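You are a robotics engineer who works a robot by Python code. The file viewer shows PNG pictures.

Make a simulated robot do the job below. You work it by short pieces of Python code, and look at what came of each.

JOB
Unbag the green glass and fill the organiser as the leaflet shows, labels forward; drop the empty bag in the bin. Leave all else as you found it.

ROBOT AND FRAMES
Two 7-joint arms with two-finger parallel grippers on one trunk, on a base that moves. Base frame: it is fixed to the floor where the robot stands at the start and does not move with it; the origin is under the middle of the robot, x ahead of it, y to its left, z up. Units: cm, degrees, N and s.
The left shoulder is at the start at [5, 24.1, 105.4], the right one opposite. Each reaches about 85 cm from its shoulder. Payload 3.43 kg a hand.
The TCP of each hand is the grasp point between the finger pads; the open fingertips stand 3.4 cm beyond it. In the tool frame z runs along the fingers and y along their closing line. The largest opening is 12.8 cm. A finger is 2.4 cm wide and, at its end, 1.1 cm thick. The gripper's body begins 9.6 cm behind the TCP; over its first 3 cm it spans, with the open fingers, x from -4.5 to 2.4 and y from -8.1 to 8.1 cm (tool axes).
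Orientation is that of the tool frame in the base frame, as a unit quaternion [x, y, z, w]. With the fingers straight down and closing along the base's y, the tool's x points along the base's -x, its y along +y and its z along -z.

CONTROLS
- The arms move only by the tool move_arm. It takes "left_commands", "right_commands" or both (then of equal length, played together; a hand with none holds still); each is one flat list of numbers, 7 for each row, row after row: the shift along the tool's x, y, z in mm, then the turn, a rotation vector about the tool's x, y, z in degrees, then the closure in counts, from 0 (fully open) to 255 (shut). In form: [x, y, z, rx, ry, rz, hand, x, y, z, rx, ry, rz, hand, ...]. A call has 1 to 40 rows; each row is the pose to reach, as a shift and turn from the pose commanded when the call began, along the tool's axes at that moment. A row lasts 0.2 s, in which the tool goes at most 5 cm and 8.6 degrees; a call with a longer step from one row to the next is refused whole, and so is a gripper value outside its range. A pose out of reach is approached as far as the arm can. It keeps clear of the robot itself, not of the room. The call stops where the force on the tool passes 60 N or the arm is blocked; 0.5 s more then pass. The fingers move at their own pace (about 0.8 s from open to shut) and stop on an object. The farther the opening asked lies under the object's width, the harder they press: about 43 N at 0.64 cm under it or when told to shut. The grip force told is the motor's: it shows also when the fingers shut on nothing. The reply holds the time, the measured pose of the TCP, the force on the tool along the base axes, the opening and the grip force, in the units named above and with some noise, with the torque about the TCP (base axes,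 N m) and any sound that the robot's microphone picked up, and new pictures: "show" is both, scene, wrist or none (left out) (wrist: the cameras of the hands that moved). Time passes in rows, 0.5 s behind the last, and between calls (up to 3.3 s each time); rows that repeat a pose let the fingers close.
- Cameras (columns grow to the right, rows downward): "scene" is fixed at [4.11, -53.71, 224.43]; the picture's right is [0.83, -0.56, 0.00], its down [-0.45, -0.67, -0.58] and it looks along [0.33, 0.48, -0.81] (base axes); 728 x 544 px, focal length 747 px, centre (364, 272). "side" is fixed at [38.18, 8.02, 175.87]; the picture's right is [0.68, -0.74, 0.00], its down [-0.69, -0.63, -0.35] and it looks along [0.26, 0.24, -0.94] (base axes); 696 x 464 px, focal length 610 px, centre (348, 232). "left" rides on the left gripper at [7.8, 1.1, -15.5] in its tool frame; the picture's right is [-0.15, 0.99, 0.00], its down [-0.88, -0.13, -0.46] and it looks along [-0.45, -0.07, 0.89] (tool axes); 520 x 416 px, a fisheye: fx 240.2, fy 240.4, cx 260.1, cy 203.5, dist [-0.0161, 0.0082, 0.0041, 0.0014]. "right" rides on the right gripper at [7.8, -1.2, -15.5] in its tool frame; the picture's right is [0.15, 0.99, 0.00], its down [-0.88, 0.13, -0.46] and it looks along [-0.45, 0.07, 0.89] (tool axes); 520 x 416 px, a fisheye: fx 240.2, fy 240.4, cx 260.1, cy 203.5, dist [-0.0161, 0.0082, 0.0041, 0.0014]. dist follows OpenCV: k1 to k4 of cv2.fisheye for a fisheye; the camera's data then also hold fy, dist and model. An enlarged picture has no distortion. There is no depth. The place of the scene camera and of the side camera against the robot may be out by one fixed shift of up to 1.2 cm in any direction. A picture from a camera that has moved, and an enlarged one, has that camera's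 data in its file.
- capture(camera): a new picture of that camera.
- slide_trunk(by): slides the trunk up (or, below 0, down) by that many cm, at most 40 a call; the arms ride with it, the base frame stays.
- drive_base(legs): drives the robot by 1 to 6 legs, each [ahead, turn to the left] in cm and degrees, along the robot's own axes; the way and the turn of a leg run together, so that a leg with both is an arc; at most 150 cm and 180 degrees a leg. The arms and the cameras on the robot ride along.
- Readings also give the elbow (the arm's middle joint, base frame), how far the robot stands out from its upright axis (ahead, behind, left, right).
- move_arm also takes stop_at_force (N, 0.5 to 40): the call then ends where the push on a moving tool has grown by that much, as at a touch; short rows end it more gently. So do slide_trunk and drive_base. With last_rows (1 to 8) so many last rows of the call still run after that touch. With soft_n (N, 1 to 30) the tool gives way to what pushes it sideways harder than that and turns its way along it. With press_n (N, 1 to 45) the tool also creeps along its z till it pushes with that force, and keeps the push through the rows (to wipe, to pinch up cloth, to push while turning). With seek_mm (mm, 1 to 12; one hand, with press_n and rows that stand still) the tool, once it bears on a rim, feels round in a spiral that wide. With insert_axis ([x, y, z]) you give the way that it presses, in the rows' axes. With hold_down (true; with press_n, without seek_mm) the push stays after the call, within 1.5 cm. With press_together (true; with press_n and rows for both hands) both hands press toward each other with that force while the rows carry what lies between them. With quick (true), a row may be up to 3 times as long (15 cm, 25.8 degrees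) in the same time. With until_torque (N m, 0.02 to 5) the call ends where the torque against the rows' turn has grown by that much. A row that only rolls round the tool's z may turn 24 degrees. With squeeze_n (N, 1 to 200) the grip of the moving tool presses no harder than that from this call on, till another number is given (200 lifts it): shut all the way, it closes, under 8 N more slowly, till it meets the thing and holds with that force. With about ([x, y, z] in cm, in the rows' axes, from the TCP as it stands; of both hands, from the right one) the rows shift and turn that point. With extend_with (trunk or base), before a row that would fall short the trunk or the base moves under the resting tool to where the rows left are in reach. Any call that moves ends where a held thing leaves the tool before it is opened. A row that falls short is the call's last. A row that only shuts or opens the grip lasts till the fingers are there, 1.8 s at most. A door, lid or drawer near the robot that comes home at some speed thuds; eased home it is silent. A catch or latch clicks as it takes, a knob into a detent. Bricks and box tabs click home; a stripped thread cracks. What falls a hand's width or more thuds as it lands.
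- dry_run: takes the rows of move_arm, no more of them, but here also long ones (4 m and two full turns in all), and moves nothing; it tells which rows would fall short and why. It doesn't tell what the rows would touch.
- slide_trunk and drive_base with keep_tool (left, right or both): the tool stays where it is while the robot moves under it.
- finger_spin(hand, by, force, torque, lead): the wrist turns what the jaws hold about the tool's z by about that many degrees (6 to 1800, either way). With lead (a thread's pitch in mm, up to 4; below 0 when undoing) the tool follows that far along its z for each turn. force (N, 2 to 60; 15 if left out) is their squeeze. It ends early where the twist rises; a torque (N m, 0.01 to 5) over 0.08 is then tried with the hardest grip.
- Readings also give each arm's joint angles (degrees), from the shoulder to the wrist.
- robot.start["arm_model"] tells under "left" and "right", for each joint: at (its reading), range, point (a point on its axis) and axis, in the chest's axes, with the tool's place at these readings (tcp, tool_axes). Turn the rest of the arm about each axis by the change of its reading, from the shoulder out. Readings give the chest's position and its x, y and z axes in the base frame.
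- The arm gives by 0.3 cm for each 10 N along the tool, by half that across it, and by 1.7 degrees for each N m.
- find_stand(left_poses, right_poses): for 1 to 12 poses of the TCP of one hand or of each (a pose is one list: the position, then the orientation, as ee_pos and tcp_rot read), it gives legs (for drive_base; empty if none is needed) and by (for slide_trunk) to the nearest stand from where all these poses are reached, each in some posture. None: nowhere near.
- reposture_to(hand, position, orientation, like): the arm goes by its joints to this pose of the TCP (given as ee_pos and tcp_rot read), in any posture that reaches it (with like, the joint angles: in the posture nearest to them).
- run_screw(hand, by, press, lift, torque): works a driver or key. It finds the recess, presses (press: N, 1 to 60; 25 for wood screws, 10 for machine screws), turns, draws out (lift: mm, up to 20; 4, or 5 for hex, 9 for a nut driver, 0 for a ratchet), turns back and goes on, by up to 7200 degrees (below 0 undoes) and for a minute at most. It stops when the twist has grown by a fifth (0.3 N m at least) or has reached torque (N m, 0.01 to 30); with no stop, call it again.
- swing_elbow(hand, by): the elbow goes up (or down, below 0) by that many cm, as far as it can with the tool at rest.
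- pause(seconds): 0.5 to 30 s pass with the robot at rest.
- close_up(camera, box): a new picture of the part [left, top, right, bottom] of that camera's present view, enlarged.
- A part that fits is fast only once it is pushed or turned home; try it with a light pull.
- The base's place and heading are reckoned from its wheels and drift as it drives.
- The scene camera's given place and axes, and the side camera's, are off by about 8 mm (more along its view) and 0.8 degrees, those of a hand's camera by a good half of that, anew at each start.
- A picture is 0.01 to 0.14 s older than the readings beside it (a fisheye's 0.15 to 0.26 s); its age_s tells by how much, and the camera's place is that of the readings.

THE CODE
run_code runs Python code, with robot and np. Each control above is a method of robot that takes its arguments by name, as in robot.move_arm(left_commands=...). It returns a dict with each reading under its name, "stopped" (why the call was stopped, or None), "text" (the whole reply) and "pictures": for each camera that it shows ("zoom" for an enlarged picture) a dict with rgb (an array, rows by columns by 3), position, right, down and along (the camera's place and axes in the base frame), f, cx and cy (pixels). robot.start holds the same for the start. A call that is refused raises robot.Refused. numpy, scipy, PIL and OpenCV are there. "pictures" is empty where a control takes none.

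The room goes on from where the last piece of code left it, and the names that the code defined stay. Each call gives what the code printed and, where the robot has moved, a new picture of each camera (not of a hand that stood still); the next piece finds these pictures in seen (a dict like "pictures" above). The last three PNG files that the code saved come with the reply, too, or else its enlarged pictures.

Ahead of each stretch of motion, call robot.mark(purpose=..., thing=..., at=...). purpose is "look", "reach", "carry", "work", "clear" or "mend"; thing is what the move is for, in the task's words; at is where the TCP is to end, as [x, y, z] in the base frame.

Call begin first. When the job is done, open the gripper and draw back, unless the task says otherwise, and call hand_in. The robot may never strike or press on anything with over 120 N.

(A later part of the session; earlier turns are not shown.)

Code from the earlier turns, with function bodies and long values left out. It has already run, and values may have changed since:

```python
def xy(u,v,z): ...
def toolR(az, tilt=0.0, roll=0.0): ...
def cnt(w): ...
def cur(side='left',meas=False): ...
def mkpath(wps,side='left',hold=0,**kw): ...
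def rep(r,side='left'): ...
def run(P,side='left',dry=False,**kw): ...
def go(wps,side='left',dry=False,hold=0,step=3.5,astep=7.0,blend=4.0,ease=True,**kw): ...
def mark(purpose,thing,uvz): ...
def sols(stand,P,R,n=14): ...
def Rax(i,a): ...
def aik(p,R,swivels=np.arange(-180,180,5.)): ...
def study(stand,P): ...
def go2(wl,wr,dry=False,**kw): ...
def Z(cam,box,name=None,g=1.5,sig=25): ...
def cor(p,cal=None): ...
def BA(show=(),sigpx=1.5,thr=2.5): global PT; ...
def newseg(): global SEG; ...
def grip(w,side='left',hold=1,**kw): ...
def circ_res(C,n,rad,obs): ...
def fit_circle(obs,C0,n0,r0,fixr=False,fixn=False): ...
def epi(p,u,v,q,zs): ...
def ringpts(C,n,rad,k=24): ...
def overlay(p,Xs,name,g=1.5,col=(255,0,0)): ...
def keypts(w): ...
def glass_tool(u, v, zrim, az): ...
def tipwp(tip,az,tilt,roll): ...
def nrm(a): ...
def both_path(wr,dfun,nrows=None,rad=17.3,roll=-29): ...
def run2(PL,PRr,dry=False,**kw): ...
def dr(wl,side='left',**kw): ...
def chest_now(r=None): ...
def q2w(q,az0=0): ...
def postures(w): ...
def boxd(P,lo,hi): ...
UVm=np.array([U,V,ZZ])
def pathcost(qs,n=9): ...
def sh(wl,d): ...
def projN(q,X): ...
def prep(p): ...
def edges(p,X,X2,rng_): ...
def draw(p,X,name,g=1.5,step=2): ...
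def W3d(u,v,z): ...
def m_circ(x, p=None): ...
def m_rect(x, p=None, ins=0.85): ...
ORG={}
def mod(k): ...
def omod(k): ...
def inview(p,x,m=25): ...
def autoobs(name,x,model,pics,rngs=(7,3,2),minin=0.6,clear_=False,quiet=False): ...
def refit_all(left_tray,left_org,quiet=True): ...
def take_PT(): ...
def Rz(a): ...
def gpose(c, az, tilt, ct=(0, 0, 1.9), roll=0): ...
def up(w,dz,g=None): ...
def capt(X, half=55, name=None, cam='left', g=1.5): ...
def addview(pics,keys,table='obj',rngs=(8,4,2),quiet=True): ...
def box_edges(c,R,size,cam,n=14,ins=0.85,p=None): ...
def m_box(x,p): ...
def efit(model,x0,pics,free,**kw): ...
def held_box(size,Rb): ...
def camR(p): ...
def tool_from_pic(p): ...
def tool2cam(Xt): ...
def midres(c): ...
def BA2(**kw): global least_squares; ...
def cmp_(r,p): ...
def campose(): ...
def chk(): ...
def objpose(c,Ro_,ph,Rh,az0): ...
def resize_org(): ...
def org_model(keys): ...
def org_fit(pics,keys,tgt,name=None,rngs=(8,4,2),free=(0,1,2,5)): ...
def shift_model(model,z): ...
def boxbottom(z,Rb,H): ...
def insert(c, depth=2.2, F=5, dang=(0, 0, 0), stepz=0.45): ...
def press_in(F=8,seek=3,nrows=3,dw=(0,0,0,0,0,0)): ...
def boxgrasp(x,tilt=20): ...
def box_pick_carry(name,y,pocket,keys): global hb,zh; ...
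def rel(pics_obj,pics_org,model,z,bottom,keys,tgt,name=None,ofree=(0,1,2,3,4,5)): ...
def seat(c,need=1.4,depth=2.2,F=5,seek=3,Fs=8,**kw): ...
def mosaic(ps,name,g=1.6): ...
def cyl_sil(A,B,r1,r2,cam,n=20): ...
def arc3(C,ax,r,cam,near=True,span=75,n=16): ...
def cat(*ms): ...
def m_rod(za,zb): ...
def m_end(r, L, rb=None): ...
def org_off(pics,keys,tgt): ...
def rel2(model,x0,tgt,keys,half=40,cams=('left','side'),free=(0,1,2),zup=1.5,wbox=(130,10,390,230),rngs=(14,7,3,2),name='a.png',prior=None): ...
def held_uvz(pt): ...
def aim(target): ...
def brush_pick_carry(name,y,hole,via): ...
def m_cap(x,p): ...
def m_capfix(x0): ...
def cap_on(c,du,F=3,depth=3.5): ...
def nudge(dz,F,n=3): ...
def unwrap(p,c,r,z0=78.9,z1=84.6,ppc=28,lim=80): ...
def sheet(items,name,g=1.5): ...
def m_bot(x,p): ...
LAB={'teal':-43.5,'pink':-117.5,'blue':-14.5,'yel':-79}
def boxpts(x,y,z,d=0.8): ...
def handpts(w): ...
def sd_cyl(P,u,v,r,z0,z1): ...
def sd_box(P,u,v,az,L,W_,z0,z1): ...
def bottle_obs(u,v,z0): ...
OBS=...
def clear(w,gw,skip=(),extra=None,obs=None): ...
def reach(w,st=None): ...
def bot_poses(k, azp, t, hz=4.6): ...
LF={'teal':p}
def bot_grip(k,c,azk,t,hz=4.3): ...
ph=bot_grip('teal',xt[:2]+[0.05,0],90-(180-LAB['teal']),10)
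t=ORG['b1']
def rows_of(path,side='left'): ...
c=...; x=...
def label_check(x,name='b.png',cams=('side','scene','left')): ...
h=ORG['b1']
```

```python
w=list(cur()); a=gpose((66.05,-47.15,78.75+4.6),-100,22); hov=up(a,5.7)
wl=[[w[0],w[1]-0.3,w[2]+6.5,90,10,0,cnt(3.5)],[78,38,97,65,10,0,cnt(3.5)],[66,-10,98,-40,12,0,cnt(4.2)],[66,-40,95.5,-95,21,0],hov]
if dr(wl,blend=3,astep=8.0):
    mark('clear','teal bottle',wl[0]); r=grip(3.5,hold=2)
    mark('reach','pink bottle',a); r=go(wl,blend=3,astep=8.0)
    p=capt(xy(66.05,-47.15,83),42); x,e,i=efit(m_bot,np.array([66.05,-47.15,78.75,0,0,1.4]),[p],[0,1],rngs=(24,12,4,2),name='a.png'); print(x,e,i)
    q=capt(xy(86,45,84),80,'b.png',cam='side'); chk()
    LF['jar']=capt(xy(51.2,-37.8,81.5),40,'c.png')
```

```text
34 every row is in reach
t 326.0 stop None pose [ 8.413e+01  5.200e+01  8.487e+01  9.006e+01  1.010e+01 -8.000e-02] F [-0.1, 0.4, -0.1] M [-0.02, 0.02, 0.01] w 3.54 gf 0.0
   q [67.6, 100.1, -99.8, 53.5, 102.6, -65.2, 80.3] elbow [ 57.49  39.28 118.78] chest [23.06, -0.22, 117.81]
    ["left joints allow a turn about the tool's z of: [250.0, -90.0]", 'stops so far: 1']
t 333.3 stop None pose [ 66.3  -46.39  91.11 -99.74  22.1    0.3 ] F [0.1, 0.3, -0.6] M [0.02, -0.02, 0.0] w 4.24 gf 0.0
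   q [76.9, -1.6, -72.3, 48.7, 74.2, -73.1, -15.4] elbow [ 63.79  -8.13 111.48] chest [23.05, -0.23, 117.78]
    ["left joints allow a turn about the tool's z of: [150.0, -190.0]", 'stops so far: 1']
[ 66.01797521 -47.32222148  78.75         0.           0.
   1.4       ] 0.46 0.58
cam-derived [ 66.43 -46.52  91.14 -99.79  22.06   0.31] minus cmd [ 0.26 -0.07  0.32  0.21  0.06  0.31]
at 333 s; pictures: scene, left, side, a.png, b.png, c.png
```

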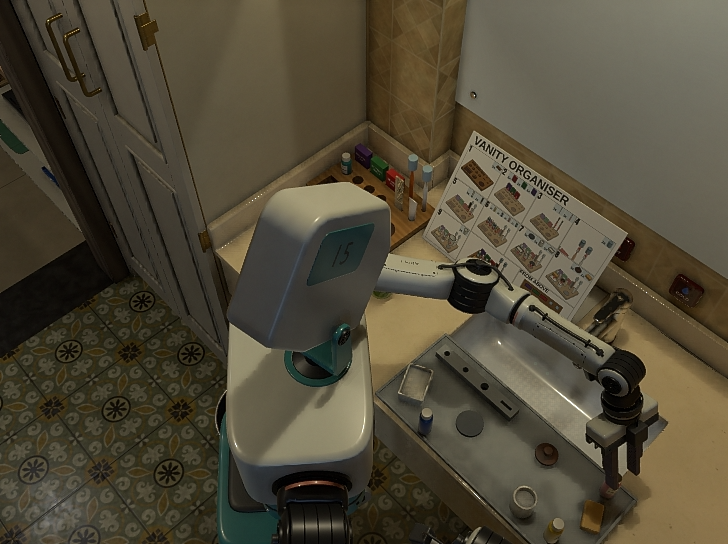

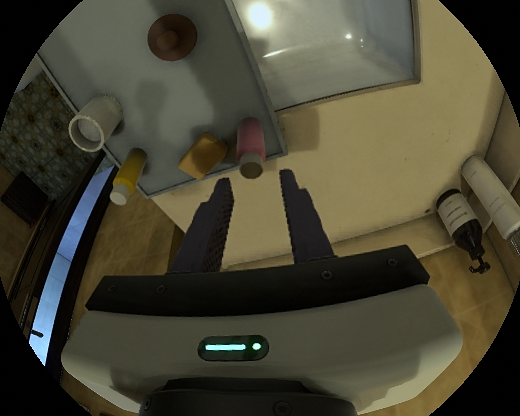

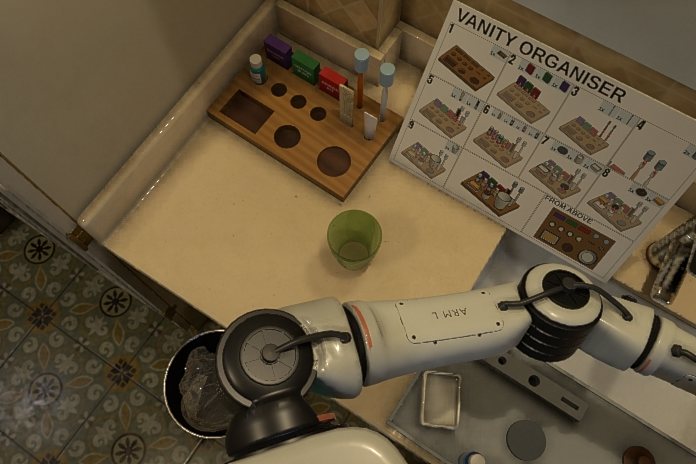

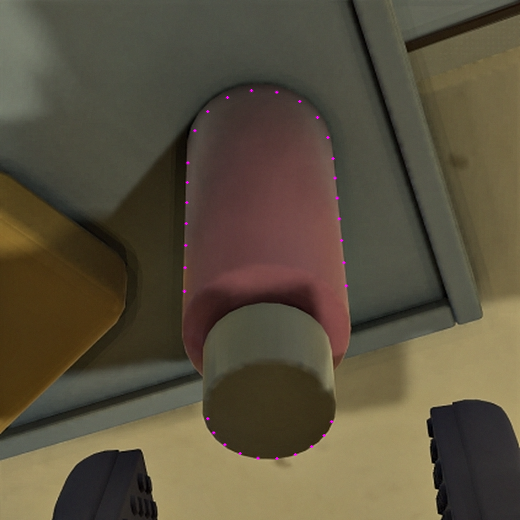

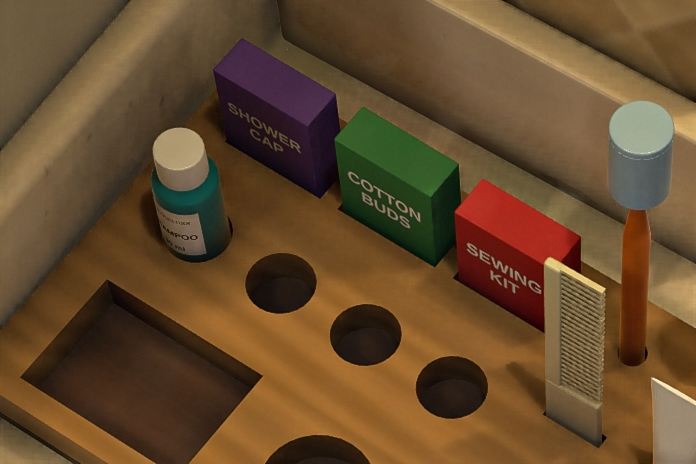

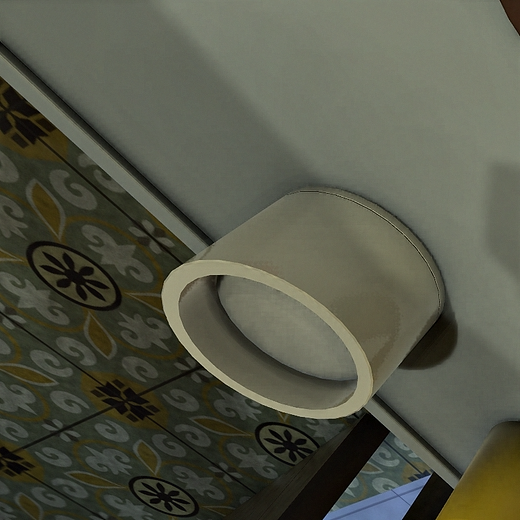

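```python
SD=(58.0,-28.0)
for az,t_ in ((-115,22),(-80,6),(-42.5,-12)):
    a=gpose((*SD,78.75+4.45),az,t_); print(clear(a,4.2,('pink',)),reach(a))
ph=bot_grip('pink',x[:2]+[0.03,0.05],-100,22,hz=4.6)
g=list(cur()); dn=gpose((*SD,78.75+0.5),-115,22,ct=ph)
wl=[up(g,4.5),[60.5,-40,g[2]+5,-106,22,0],up(dn,3.5),dn]
if dr(wl,blend=3):
    mark('carry','pink bottle',up(dn,-0.5)); r=go(wl,blend=3)
    r=nudge(-0.9,3,n=3); print(held_uvz(ph))
    q=capt(xy(*SD,82),26,'b.png',cam='scene')
```

```text
(2.61, 'tray') (np.float64(39.6), 13, [87, 31, -107, 107, 82, -51, -1])
(2.83, 'tray') (np.float64(42.3), 12, [89, 18, -106, 100, 82, -70, 41])
(2.73, 'tray') (np.float64(49.7), 10, [87, 10, -104, 79, 101, -80, 61])
cmd-cam [-0.26  0.07 -0.32 -0.21 -0.06 -0.31]
t 334.7 stop None pose [ 65.89 -46.54  85.13 -99.76  22.17   0.21] F [-0.1, -0.4, 0.5] M [0.04, -0.01, -0.01] w 4.24 gf 0.1
   q [71.5, -3.2, -73.5, 44.9, 71.5, -67.6, -17.8] elbow [ 62.48  -8.   108.77] chest [23.06, -0.23, 117.78]
    ["left joints allow a turn about the tool's z of: [150.0, -190.0]", 'stops so far: 1']
t 335.9 stop None pose [ 65.86 -46.54  85.1  -99.85  22.19   0.2 ] F [-0.9, -0.1, 0.4] M [0.0, 0.01, -0.05] w 2.65 gf 33.7
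   q [71.5, -3.2, -73.4, 44.9, 71.5, -67.6, -18.0] elbow [ 62.48  -8.   108.77] chest [23.06, -0.23, 117.78]
    ["left joints allow a turn about the tool's z of: [150.0, -190.0]", 'stops so far: 1']
foot in tool [1.82 0.   6.16]
11 every row is in reach
t 338.5 stop None pose [  58.39  -27.27   86.1  -114.57   22.22    0.38] F [0.1, 0.7, 0.3] M [-0.02, 0.01, -0.03] w 2.65 gf 33.7
   q [63.7, 32.9, -76.9, 107.0, 71.3, -72.5, -6.6] elbow [ 70.29   9.86 106.03] chest [23.05, -0.29, 117.71]
    ["left joints allow a turn about the tool's z of: [170.0, -210.0]", 'stops so far: 1']
t 339.5 stop None pose [  58.38  -27.45   85.11 -114.66   22.27    0.27] F [-0.1, 0.9, 2.1] M [0.04, 0.0, 0.0] w 2.65 gf 33.8
   q [62.9, 32.7, -77.3, 106.4, 70.4, -71.7, -6.9] elbow [ 69.74   9.77 105.69] chest [23.03, -0.29, 117.72]
    ["left joints allow a turn about the tool's z of: [170.0, -220.0]", 'stops so far: 1']
moved -0.96
[np.float64(57.98323501084471), np.float64(-28.111410640175695), np.float64(78.73156318120328)]
at 340 s; pictures: scene, left, side, b.png
```

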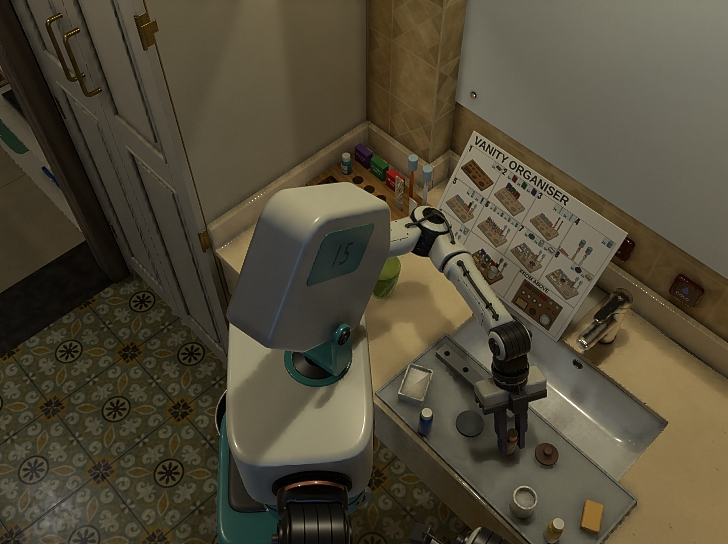

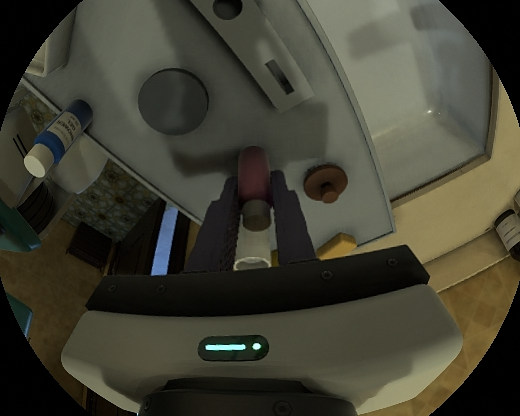

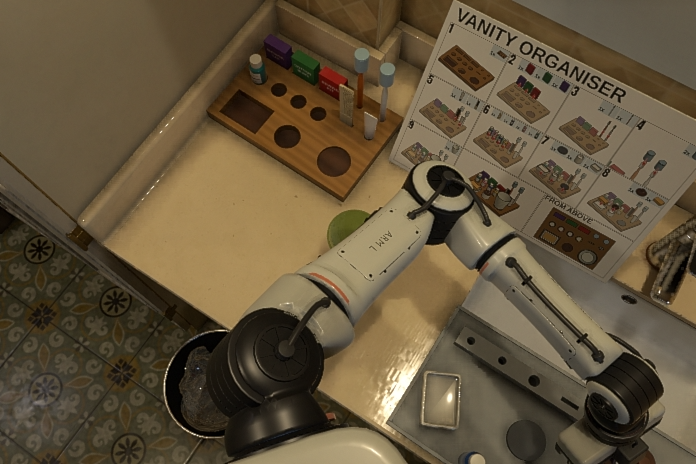

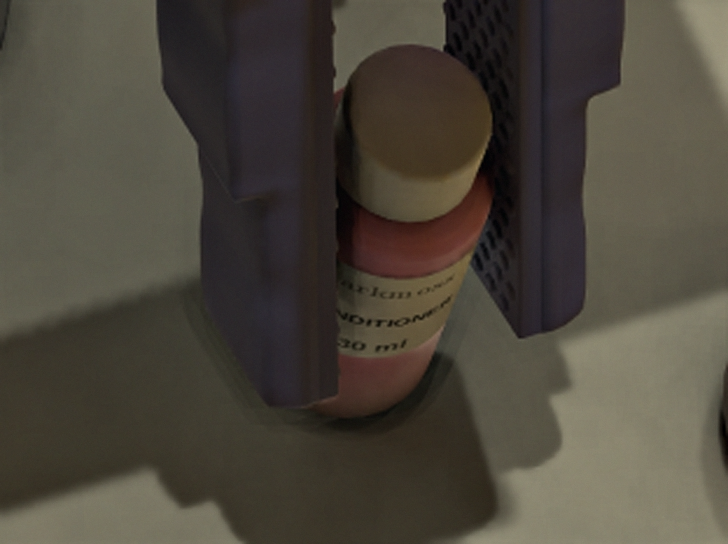

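```python
x_,e,i=efit(m_bot,np.array([58.3,-27.9,78.75,0,0,1.42]),[q],[0,1],rngs=(24,12,4,2),name='a.png'); print(x_,e,i)
w=cur(); foot=(xy(*w[:3])+toolR(*w[3:6])@ph)@UVm.T; print(foot)
LAB['pink']=-117.5+(-114.66+99.85); az2=LAB['pink']+90
wl=[gpose((foot[0],foot[1],78.75+4.6-0.15*f),w[3]+(az2-w[3])*f,22+(-12-22)*f)+[cnt(4.4)] for f in np.linspace(0,1,7)[1:]]
if dr(wl,blend=1,astep=8):
    mark('reach','pink bottle',wl[-1]); r=grip(4.4,hold=2); r=go(wl,blend=1,astep=8)
    p=capt(xy(foot[0],foot[1],83),46); x,e,i=efit(m_bot,np.array([foot[0],foot[1],78.75,0,0,1.4]),[p],[0,1],rngs=(24,12,4,2),name='c.png'); print(x,e,i); chk()
    sheet([('scene',unwrap(q,x_,1.4,lim=85)),('left',unwrap(p,x,1.4,lim=85))],'b.png',g=2)
```

```text
[ 58.51350186 -27.69782401  78.75         0.           0.
   1.42      ] 0.42 0.5
[ 58.   -28.    78.35]
13 every row is in reach
t 340.5 stop None pose [  58.21  -27.44   85.11 -114.93   22.12    0.24] F [0.2, 0.5, -0.7] M [0.03, 0.01, 0.03] w 4.45 gf 0.1
   q [62.8, 32.7, -77.4, 106.3, 70.4, -71.6, -7.4] elbow [ 69.94   9.63 105.74] chest [23.05, -0.29, 117.71]
    ["left joints allow a turn about the tool's z of: [170.0, -220.0]", 'stops so far: 1']
t 343.6 stop None pose [ 58.35 -28.24  85.47 -42.12 -12.03   0.29] F [-0.2, 0.8, 0.3] M [0.03, 0.02, 0.04] w 4.45 gf 0.0
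   q [66.1, 10.4, -73.2, 78.8, 75.1, -102.4, 60.7] elbow [ 66.3   -1.78 105.76] chest [23.07, -0.19, 117.91]
    ["left joints allow a turn about the tool's z of: [230.0, -110.0]", 'stops so far: 1']
[ 58.29074583 -27.87387904  78.75         0.           0.
   1.4       ] 0.58 0.56
cam-derived [ 58.34 -28.3   85.43 -42.06 -11.99   0.33] minus cmd [ 0.05 -0.03  0.38  0.25  0.01  0.33]
at 344 s; pictures: scene, left, side, a.png, c.png, b.png
```

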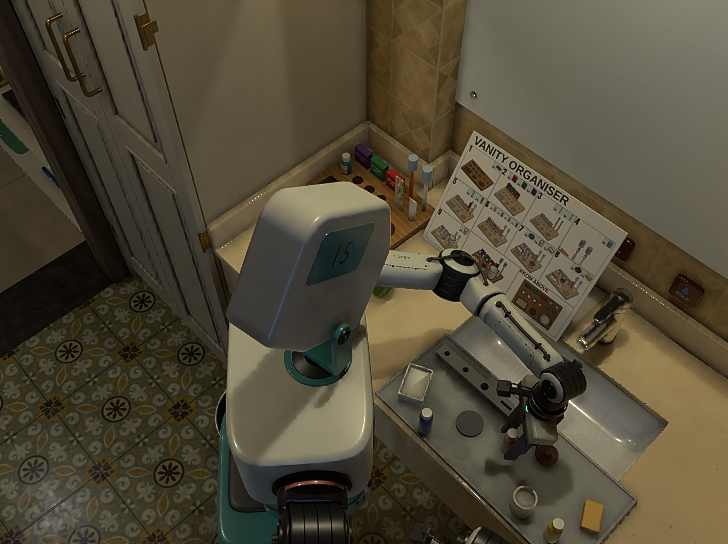

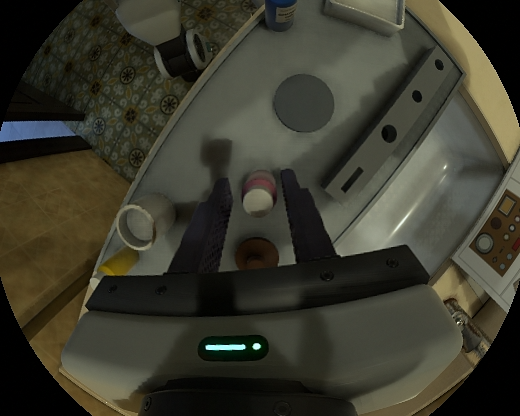

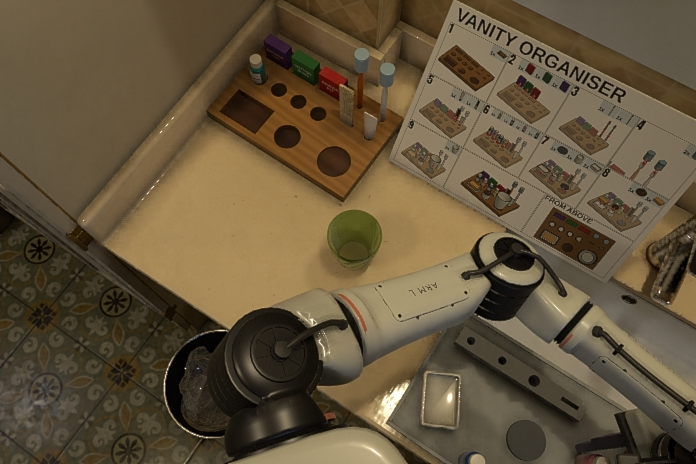

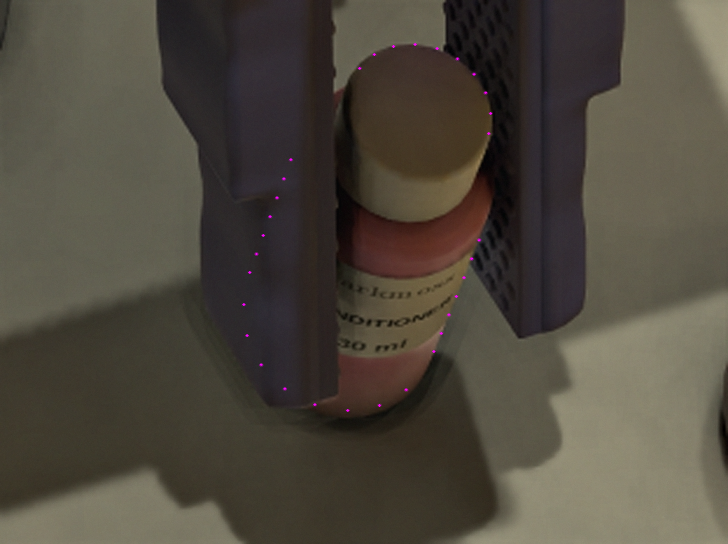

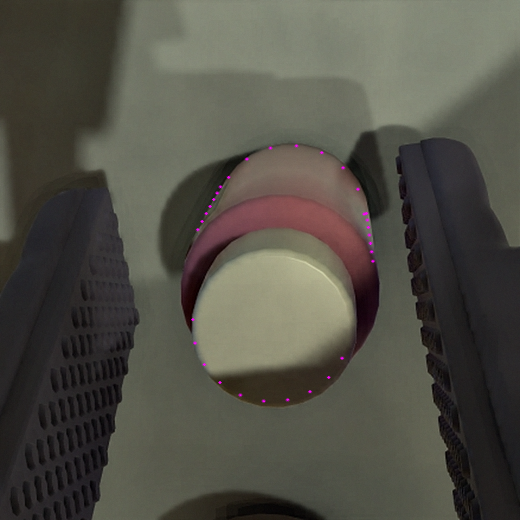

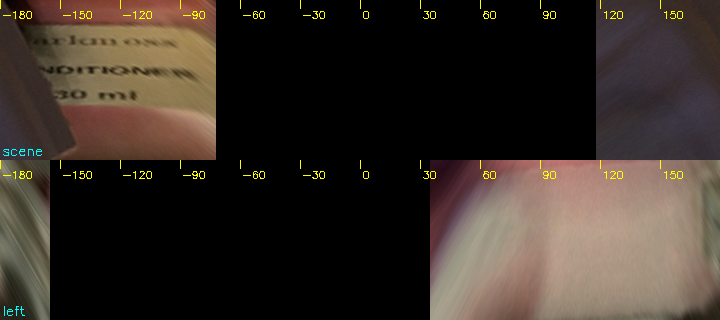

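```python
ph=bot_grip('pink',x[:2]+[0.04,0.05],-42.2,-12,hz=4.4)
t=ORG['b2']; hov=gpose((t[0]-0.1,t[1],t[2]+0.6),-90,-12,ct=ph); g=list(cur())
wl=[[g[0],g[1]+1,g[2]+9,g[3],-12,0],[70,2,99,-60,-12,0],[78,38,99,-88,-12,0],up(hov,6.5),hov]
P=mkpath(wl,blend=3); print([clear(list(w_),2.8,('pink',)) for w_ in P[::3]])
if dr(wl,blend=3,astep=8.0):
    mark('carry','pink bottle',up(hov,-2.4)); r=go(wl,blend=3,astep=8.0)
    x0=np.array(held_uvz(ph)+[0,0]); print(x0)
    c,x=rel2(m_end(1.4,2.0,1.33),x0,'b2',['b3','b4','dish','jar'],half=38,wbox=(80,60,330,310),cams=('left','side','scene'))
```

```text
cmd-cam [-0.05  0.03 -0.38 -0.25 -0.01 -0.33]
t 344.5 stop None pose [ 58.55 -28.01  85.1  -42.12 -11.92   0.26] F [-0.1, -0.1, 0.7] M [0.0, -0.01, -0.01] w 4.45 gf 0.1
   q [65.9, 11.0, -73.2, 78.9, 74.9, -102.1, 60.3] elbow [ 66.3   -1.52 105.59] chest [23.08, -0.18, 117.91]
    ["left joints allow a turn about the tool's z of: [230.0, -110.0]", 'stops so far: 1']
t 345.6 stop None pose [ 58.54 -28.01  85.08 -42.62 -11.96   0.2 ] F [0.3, -0.5, 0.3] M [0.0, 0.0, 0.02] w 2.67 gf 33.8
   q [65.9, 10.9, -73.3, 78.8, 74.8, -102.1, 59.8] elbow [ 66.3   -1.52 105.59] chest [23.08, -0.18, 117.91]
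    ["left joints allow a turn about the tool's z of: [230.0, -110.0]", 'stops so far: 1']
foot in tool [-1.03  0.    6.32]
[(3.44, 'tray'), (9.96, 'rack'), (11.69, 'rack'), (13.4, 'rack'), (12.98, 'glass'), (8.2, 'glass'), (7.76, 'glass'), (7.29, 'comb'), (7.23, 'comb'), (2.52, 'teal')]
30 every row is in reach
t 351.9 stop None pose [ 84.08  47.07  87.37 -89.77 -11.82   0.18] F [0.0, -0.3, -0.1] M [0.02, 0.03, -0.01] w 2.67 gf 33.8
   q [82.0, 104.3, -100.4, 68.2, 86.5, -74.6, -86.3] elbow [ 55.72  40.51 118.2 ] chest [23.01, -0.18, 118.08]
    ["left joints allow a turn about the tool's z of: [80.0, -260.0]", 'stops so far: 1']
[84.06415486 47.30470178 80.90886259  0.          0.        ]
left offset [ 0.18 -0.18  0.  ] 0.49 0.48
side offset [0.02 0.01 0.  ] 0.2 0.93
scene offset [0.01 0.01 0.  ] 0.25 0.4
end [83.86 47.12 80.72  0.    0.  ] 0.44 0.39 => correction [ 0.35  0.38 -0.32]
at 352 s; pictures: scene, left, side, a.png
```

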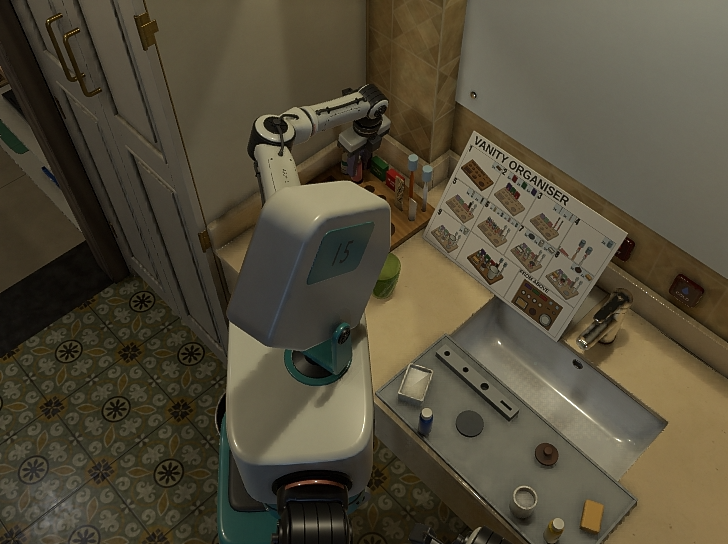

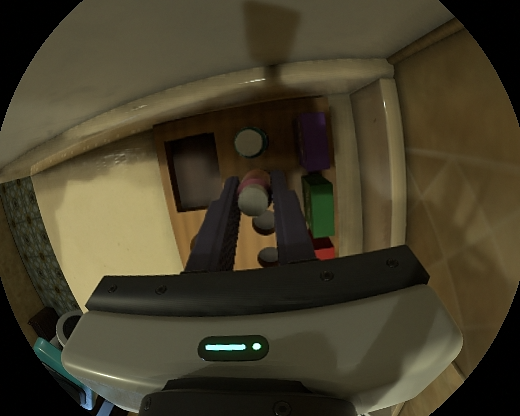

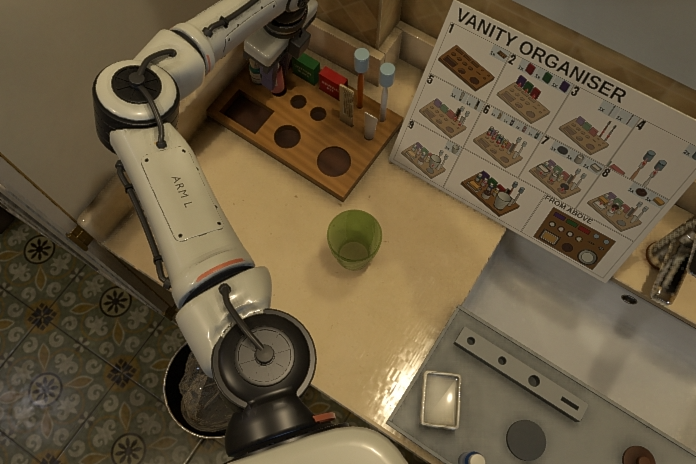

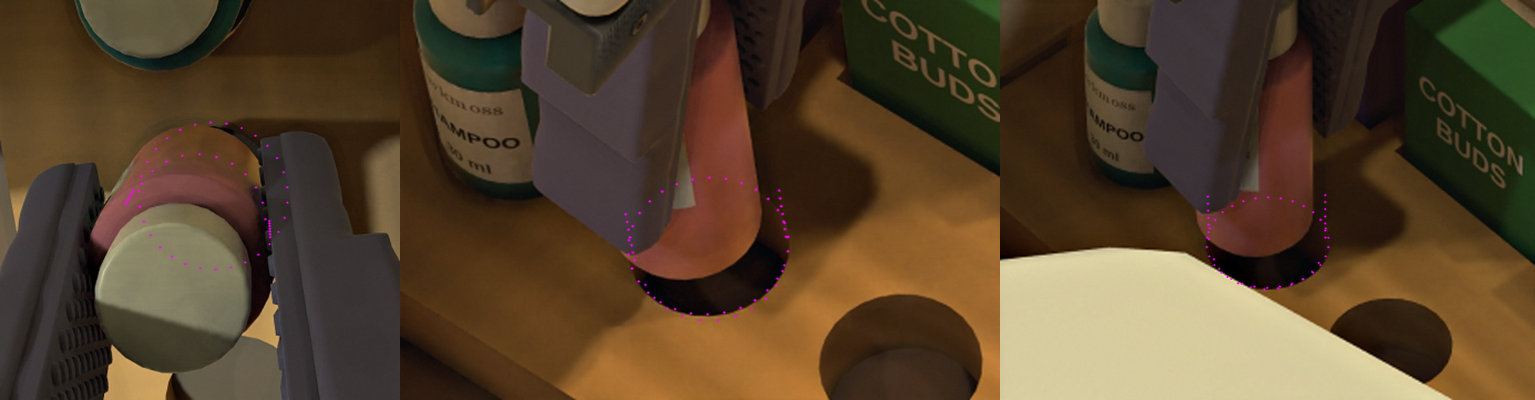

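```python
for s0 in ([84.05,47.85,81.0,0,0],[84.15,47.95,80.9,0,0]):
    c,x=rel2(m_end(1.4,2.0,1.33),np.array(s0),'b2',['b3','b4','dish','jar'],half=38,wbox=(80,60,330,310),cams=('side','scene'),rngs=(12,6,3,2))
p=capt(xy(84.2,47.5,83),46); xl,e,i=efit(m_bot,np.r_[x0[0],x0[1]+0.3,x0[2],0,0,1.4],[p],[0,1,3,4],rngs=(16,8,4,2),prior=[2,2,1,1],name='b.png'); print(xl.round(2),e,i)
label_check(x,'c.png',cams=('side','scene'))
```

```text
side offset [0.02 0.01 0.  ] 0.2 0.93
scene offset [0.01 0.01 0.  ] 0.25 0.4
end [84.14 47.89 81.01  0.    0.  ] 0.39 0.6 => correction [ 0.07 -0.38 -0.61]
side offset [0.02 0.01 0.  ] 0.2 0.93
scene offset [0.01 0.01 0.  ] 0.25 0.39
end [84.14 47.89 81.01  0.    0.  ] 0.37 0.59 => correction [ 0.07 -0.38 -0.61]
[ 8.404e+01  4.751e+01  8.091e+01  7.000e-02 -1.300e-01  1.400e+00] 0.42 0.7
at 352 s; pictures: a.png, b.png, c.png
```

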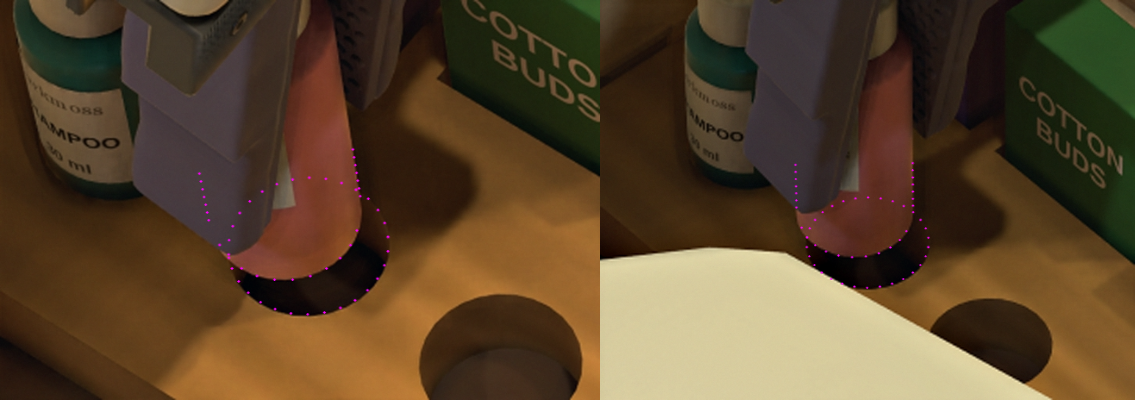

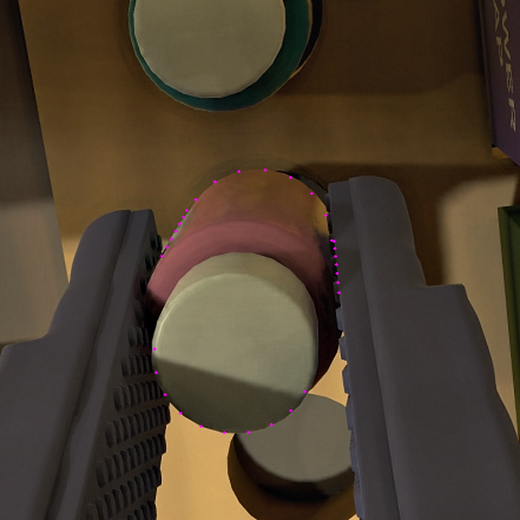

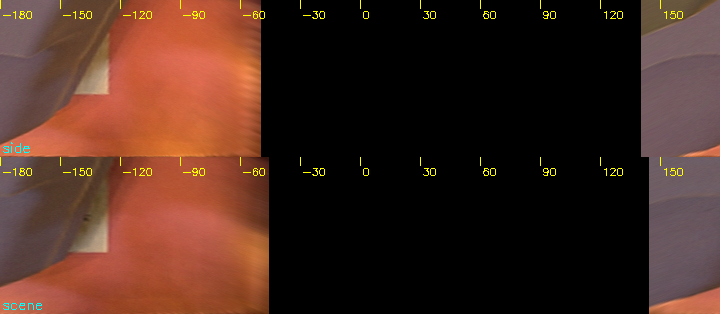

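```python
d=seat(np.array([0.09,-0.38,-0.61]),need=1.4,depth=2.3,F=4,seek=2,Fs=7,dang=(3,0,0))
ps=capt(xy(t[0],t[1],83),40,'b.png',cam='side')
```

```text
resync; dev 0.41 cm 0.3 deg
t 354.4 stop stopped in row 9 (left hand): the force on the tool changed by as much as was asked; the commanded pose now lies on the row's line, as far along as the tool got pose [ 84.26  46.82  84.89 -87.23 -11.93   0.15] F [-0.2, -0.4, 1.1] M [0.0, -0.02, -0.03] w 2.67 gf 33.9
   q [80.8, 102.2, -103.9, 66.5, 88.8, -71.0, -83.2] elbow [ 56.65  39.88 117.79] chest [23.02, -0.22, 117.71]
    ["left joints allow a turn about the tool's z of: [90.0, -250.0]", 'stops so far: 1', "stopped in row 9 (left hand): the force on the tool changed by as much as was asked; the commanded pose now lies on the row's line, as far along as the tool got"]
below the rim by 1.74
depth 1.74
at 354 s; pictures: scene, left, side, b.png
```

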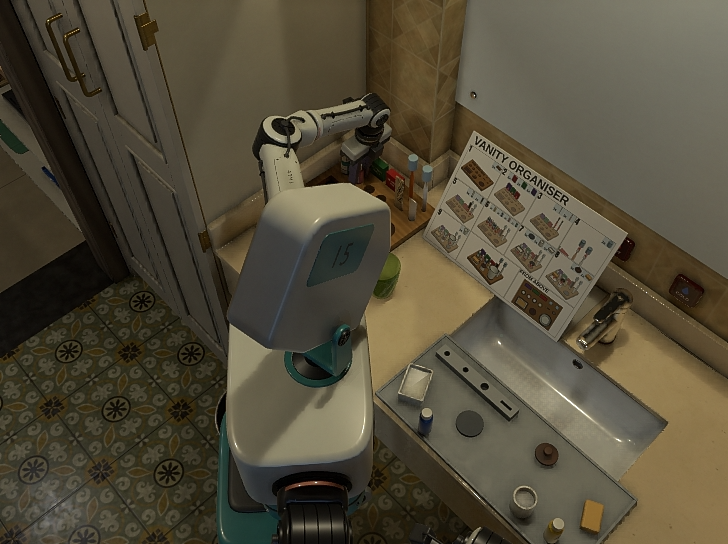

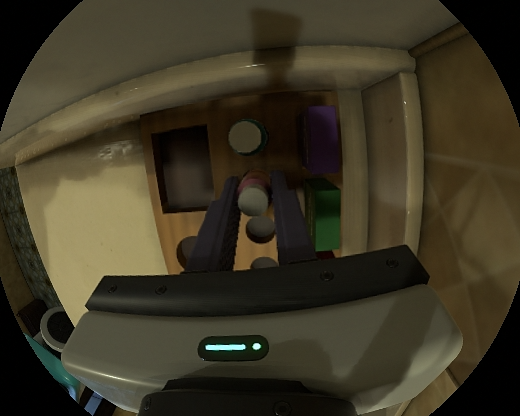

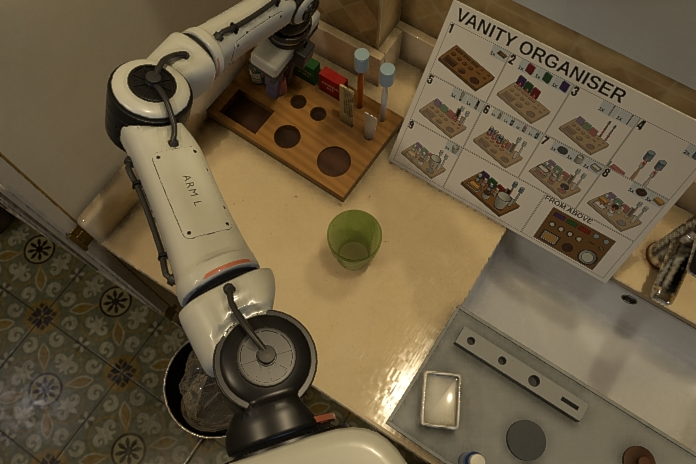

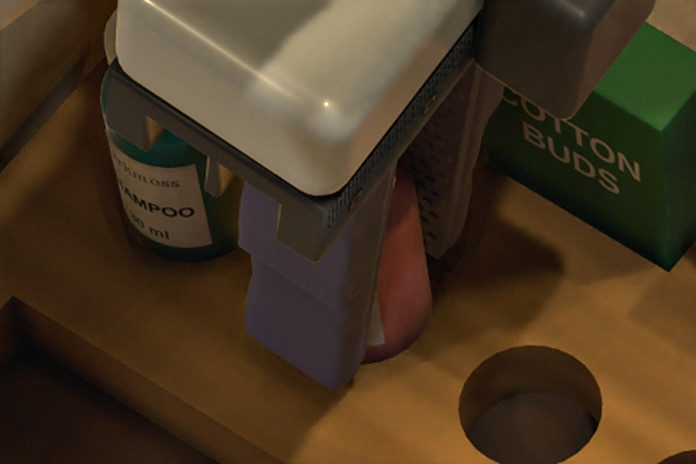

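```python
h=ORG['b2']; OBS['pink']=bottle_obs(h[0],h[1],78.6)
w=list(cur()); azb=90-(180-LAB['blue']); a=gpose((48.7,-13.4,78.75+4.4),azb,0); hov=up(a,5.8)
wl=[[w[0],w[1]-0.3,w[2]+6.5,w[3],-12,0,cnt(3.5)],[78,37,97,-90,-9,0,cnt(3.5)],[64,4,97,-98,-3,0,cnt(4.2)],up(hov,3),hov]
P=mkpath(wl,blend=3); print([clear(list(w_),3.6,('pink','blue')) for w_ in P[::3]])
if dr(wl,blend=3,astep=8.0):
    mark('clear','pink bottle',wl[0]); r=grip(3.5,hold=2)
    mark('reach','blue bottle',a); r=go(wl,blend=3,astep=8.0)
    p=capt(xy(48.7,-13.4,83),42); x,e,i=efit(m_bot,np.array([48.7,-13.4,78.75,0,0,1.4]),[p],[0,1],rngs=(24,12,4,2),name='a.png'); print(x,e,i)
    q=capt(xy(86,45,84),80,'b.png',cam='side'); chk()
    LF['dish']=capt(xy(54.6,-5.4,80),52,'c.png'); LF['coaster']=capt(xy(56.5,-19,79.5),40)
```

```text
[(1.37, 'boxes'), (5.43, 'boxes'), (5.29, 'comb'), (6.72, 'glass'), (5.45, 'glass'), (7.96, 'glass'), (11.95, 'dish'), (10.61, 'dish'), (8.33, 'dish')]
26 every row is in reach
t 355.3 stop None pose [ 84.04  46.63  84.76 -87.23 -11.93   0.15] F [-0.6, 0.0, -0.3] M [0.02, 0.0, 0.01] w 3.53 gf 0.1
   q [80.8, 102.4, -103.9, 66.8, 88.7, -71.1, -83.0] elbow [ 56.44  39.64 117.93] chest [23.02, -0.21, 117.71]
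    ["left joints allow a turn about the tool's z of: [90.0, -250.0]", 'stops so far: 1']
t 361.0 stop None pose [  48.59  -13.53   90.79 -104.48   -0.      0.  ] F [0.5, 0.1, -0.2] M [0.0, 0.0, -0.01] w 4.13 gf 0.0
   q [81.1, 28.9, -88.9, 134.5, 82.1, -93.3, 38.4] elbow [ 71.67   6.02 112.85] chest [23.1, -0.21, 117.44]
    ["left joints allow a turn about the tool's z of: [210.0, -140.0]", 'stops so far: 1']
[ 48.77389886 -13.59801983  78.75         0.           0.
   1.4       ] 0.5 0.53
cam-derived [  48.68  -13.61   90.94 -104.56    0.     -0.13] minus cmd [-0.02 -0.21  0.09 -0.06  0.   -0.13]
at 361 s; pictures: scene, left, side, a.png, b.png, c.png
```

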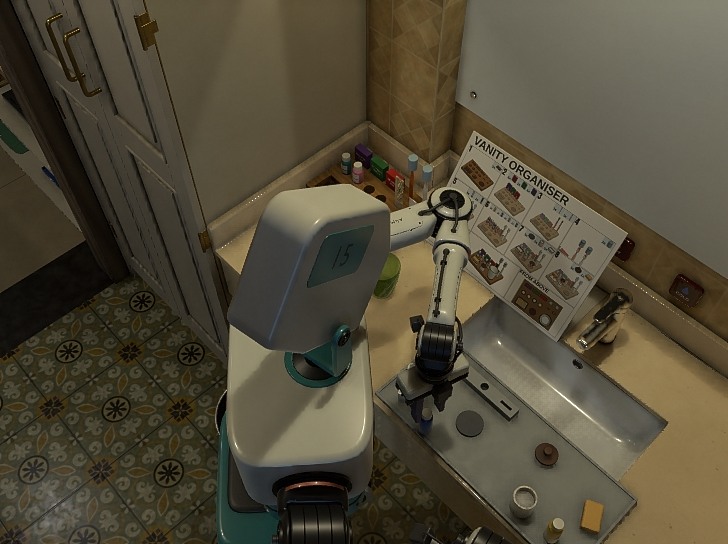

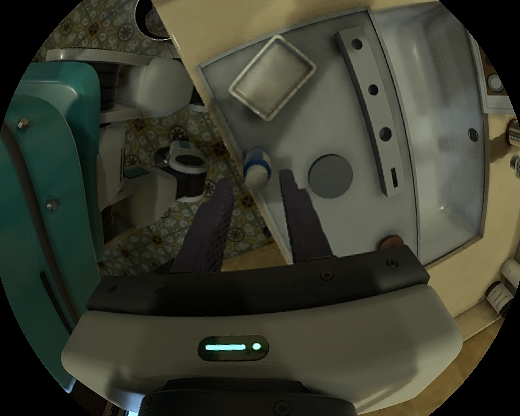

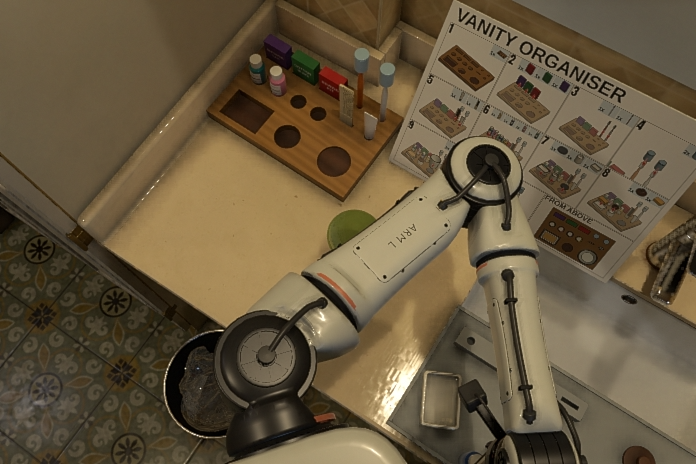

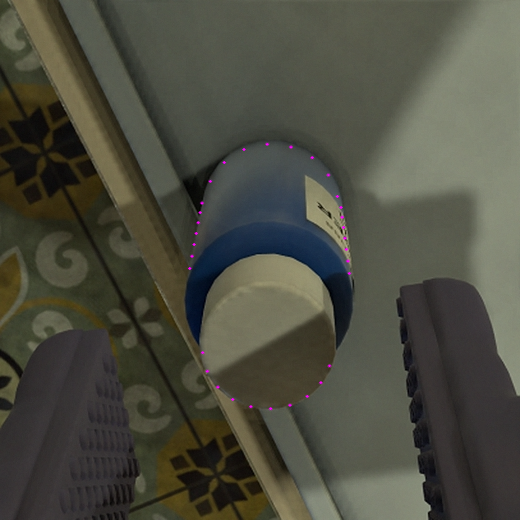

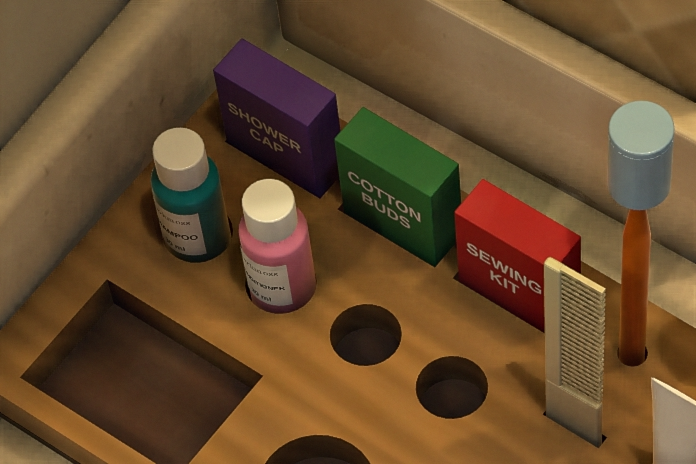

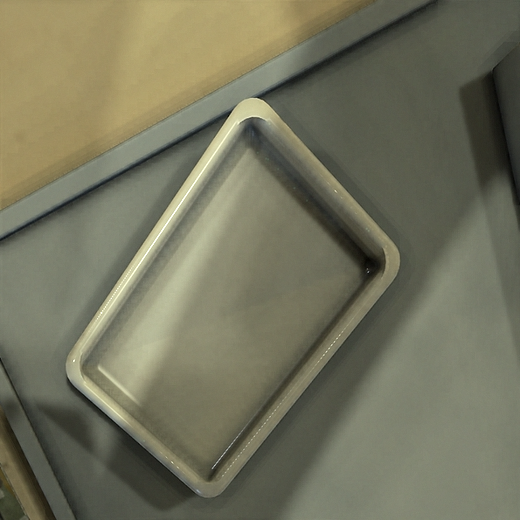

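```python
ph=bot_grip('blue',x[:2]+[0.02,0.05],azb,0,hz=4.4)
t=ORG['b3']; hov=gpose((t[0]-0.2,t[1]+0.05,t[2]+0.6),90,0,ct=ph); g=list(cur())
wl=[[g[0]+0.5,g[1]+0.5,g[2]+8,g[3]+8,0,0],[68,3,99,-25,0,0],[77,34,99,68,0,0],up(hov,6.5),hov]
P=mkpath(wl,blend=3,astep=8); print([clear(list(w_),2.8,('blue',)) for w_ in P[::3]])
if dr(wl,blend=3,astep=8.0):
    mark('carry','blue bottle',up(hov,-2.4)); r=go(wl,blend=3,astep=8.0)
    x0=np.array(held_uvz(ph)+[0,0]); print(x0)
    c,x=rel2(m_end(1.4,2.0,1.33),x0+[0.15,-0.1,-0.1,0,0],'b3',['b4','dish','jar','glass'],half=38,wbox=(170,0,420,250),cams=('left','side','scene'),rngs=(12,6,3,2))
    label_check(x,'b.png',cams=('side','scene'))
```

```text
cmd-cam [ 0.02  0.21 -0.09  0.06 -0.    0.13]
t 362.4 stop None pose [ 4.8950e+01 -1.3510e+01  8.5030e+01 -1.0448e+02 -1.0000e-02 -1.6000e-01] F [0.1, -0.2, -0.4] M [-0.01, -0.02, 0.03] w 4.13 gf 0.1
   q [74.9, 29.7, -96.9, 131.5, 70.5, -88.3, 36.1] elbow [ 70.88   7.29 110.19] chest [23.0, -0.17, 117.68]
    ["left joints allow a turn about the tool's z of: [210.0, -150.0]", 'stops so far: 1']
t 363.4 stop None pose [ 4.8940e+01 -1.3510e+01  8.5020e+01 -1.0448e+02 -1.0000e-02 -1.6000e-01] F [-0.4, -0.3, -0.5] M [0.0, -0.02, -0.01] w 2.64 gf 34.2
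   q [74.9, 29.7, -96.9, 131.5, 70.5, -88.3, 36.1] elbow [ 70.88   7.29 110.19] chest [22.99, -0.17, 117.68]
    ["left joints allow a turn about the tool's z of: [210.0, -150.0]", 'stops so far: 1']
foot in tool [-0.16  0.    6.24]
[(3.54, 'dish'), (9.2, 'dish'), (11.18, 'dish'), (13.38, 'dish'), (10.93, 'glass'), (7.67, 'glass'), (7.62, 'glass'), (10.11, 'comb'), (5.74, 'comb'), (4.88, 'pink'), (2.11, 'pink')]
31 every row is in reach
t 370.0 stop None pose [8.395e+01 4.308e+01 8.718e+01 8.987e+01 1.700e-01 1.000e-02] F [0.0, 0.4, -1.2] M [0.01, -0.02, 0.0] w 2.63 gf 34.0
   q [81.7, 105.0, -99.0, 67.6, 98.7, -75.0, 88.8] elbow [ 55.11  40.38 118.03] chest [23.05, -0.24, 117.7]
    ["left joints allow a turn about the tool's z of: [260.0, -80.0]", 'stops so far: 1']
[84.0954922  43.12602716 80.83633671  0.          0.        ]
left offset [ 0.07 -0.12  0.  ] 0.39 0.93
side offset [0.03 0.02 0.  ] 0.19 0.84
scene offset [0.02 0.01 0.  ] 0.28 0.41
end [84.02 42.94 81.09  0.    0.  ] 0.46 0.54 => correction [ 0.16  0.17 -0.7 ]
at 370 s; pictures: scene, left, side, a.png, b.png
```

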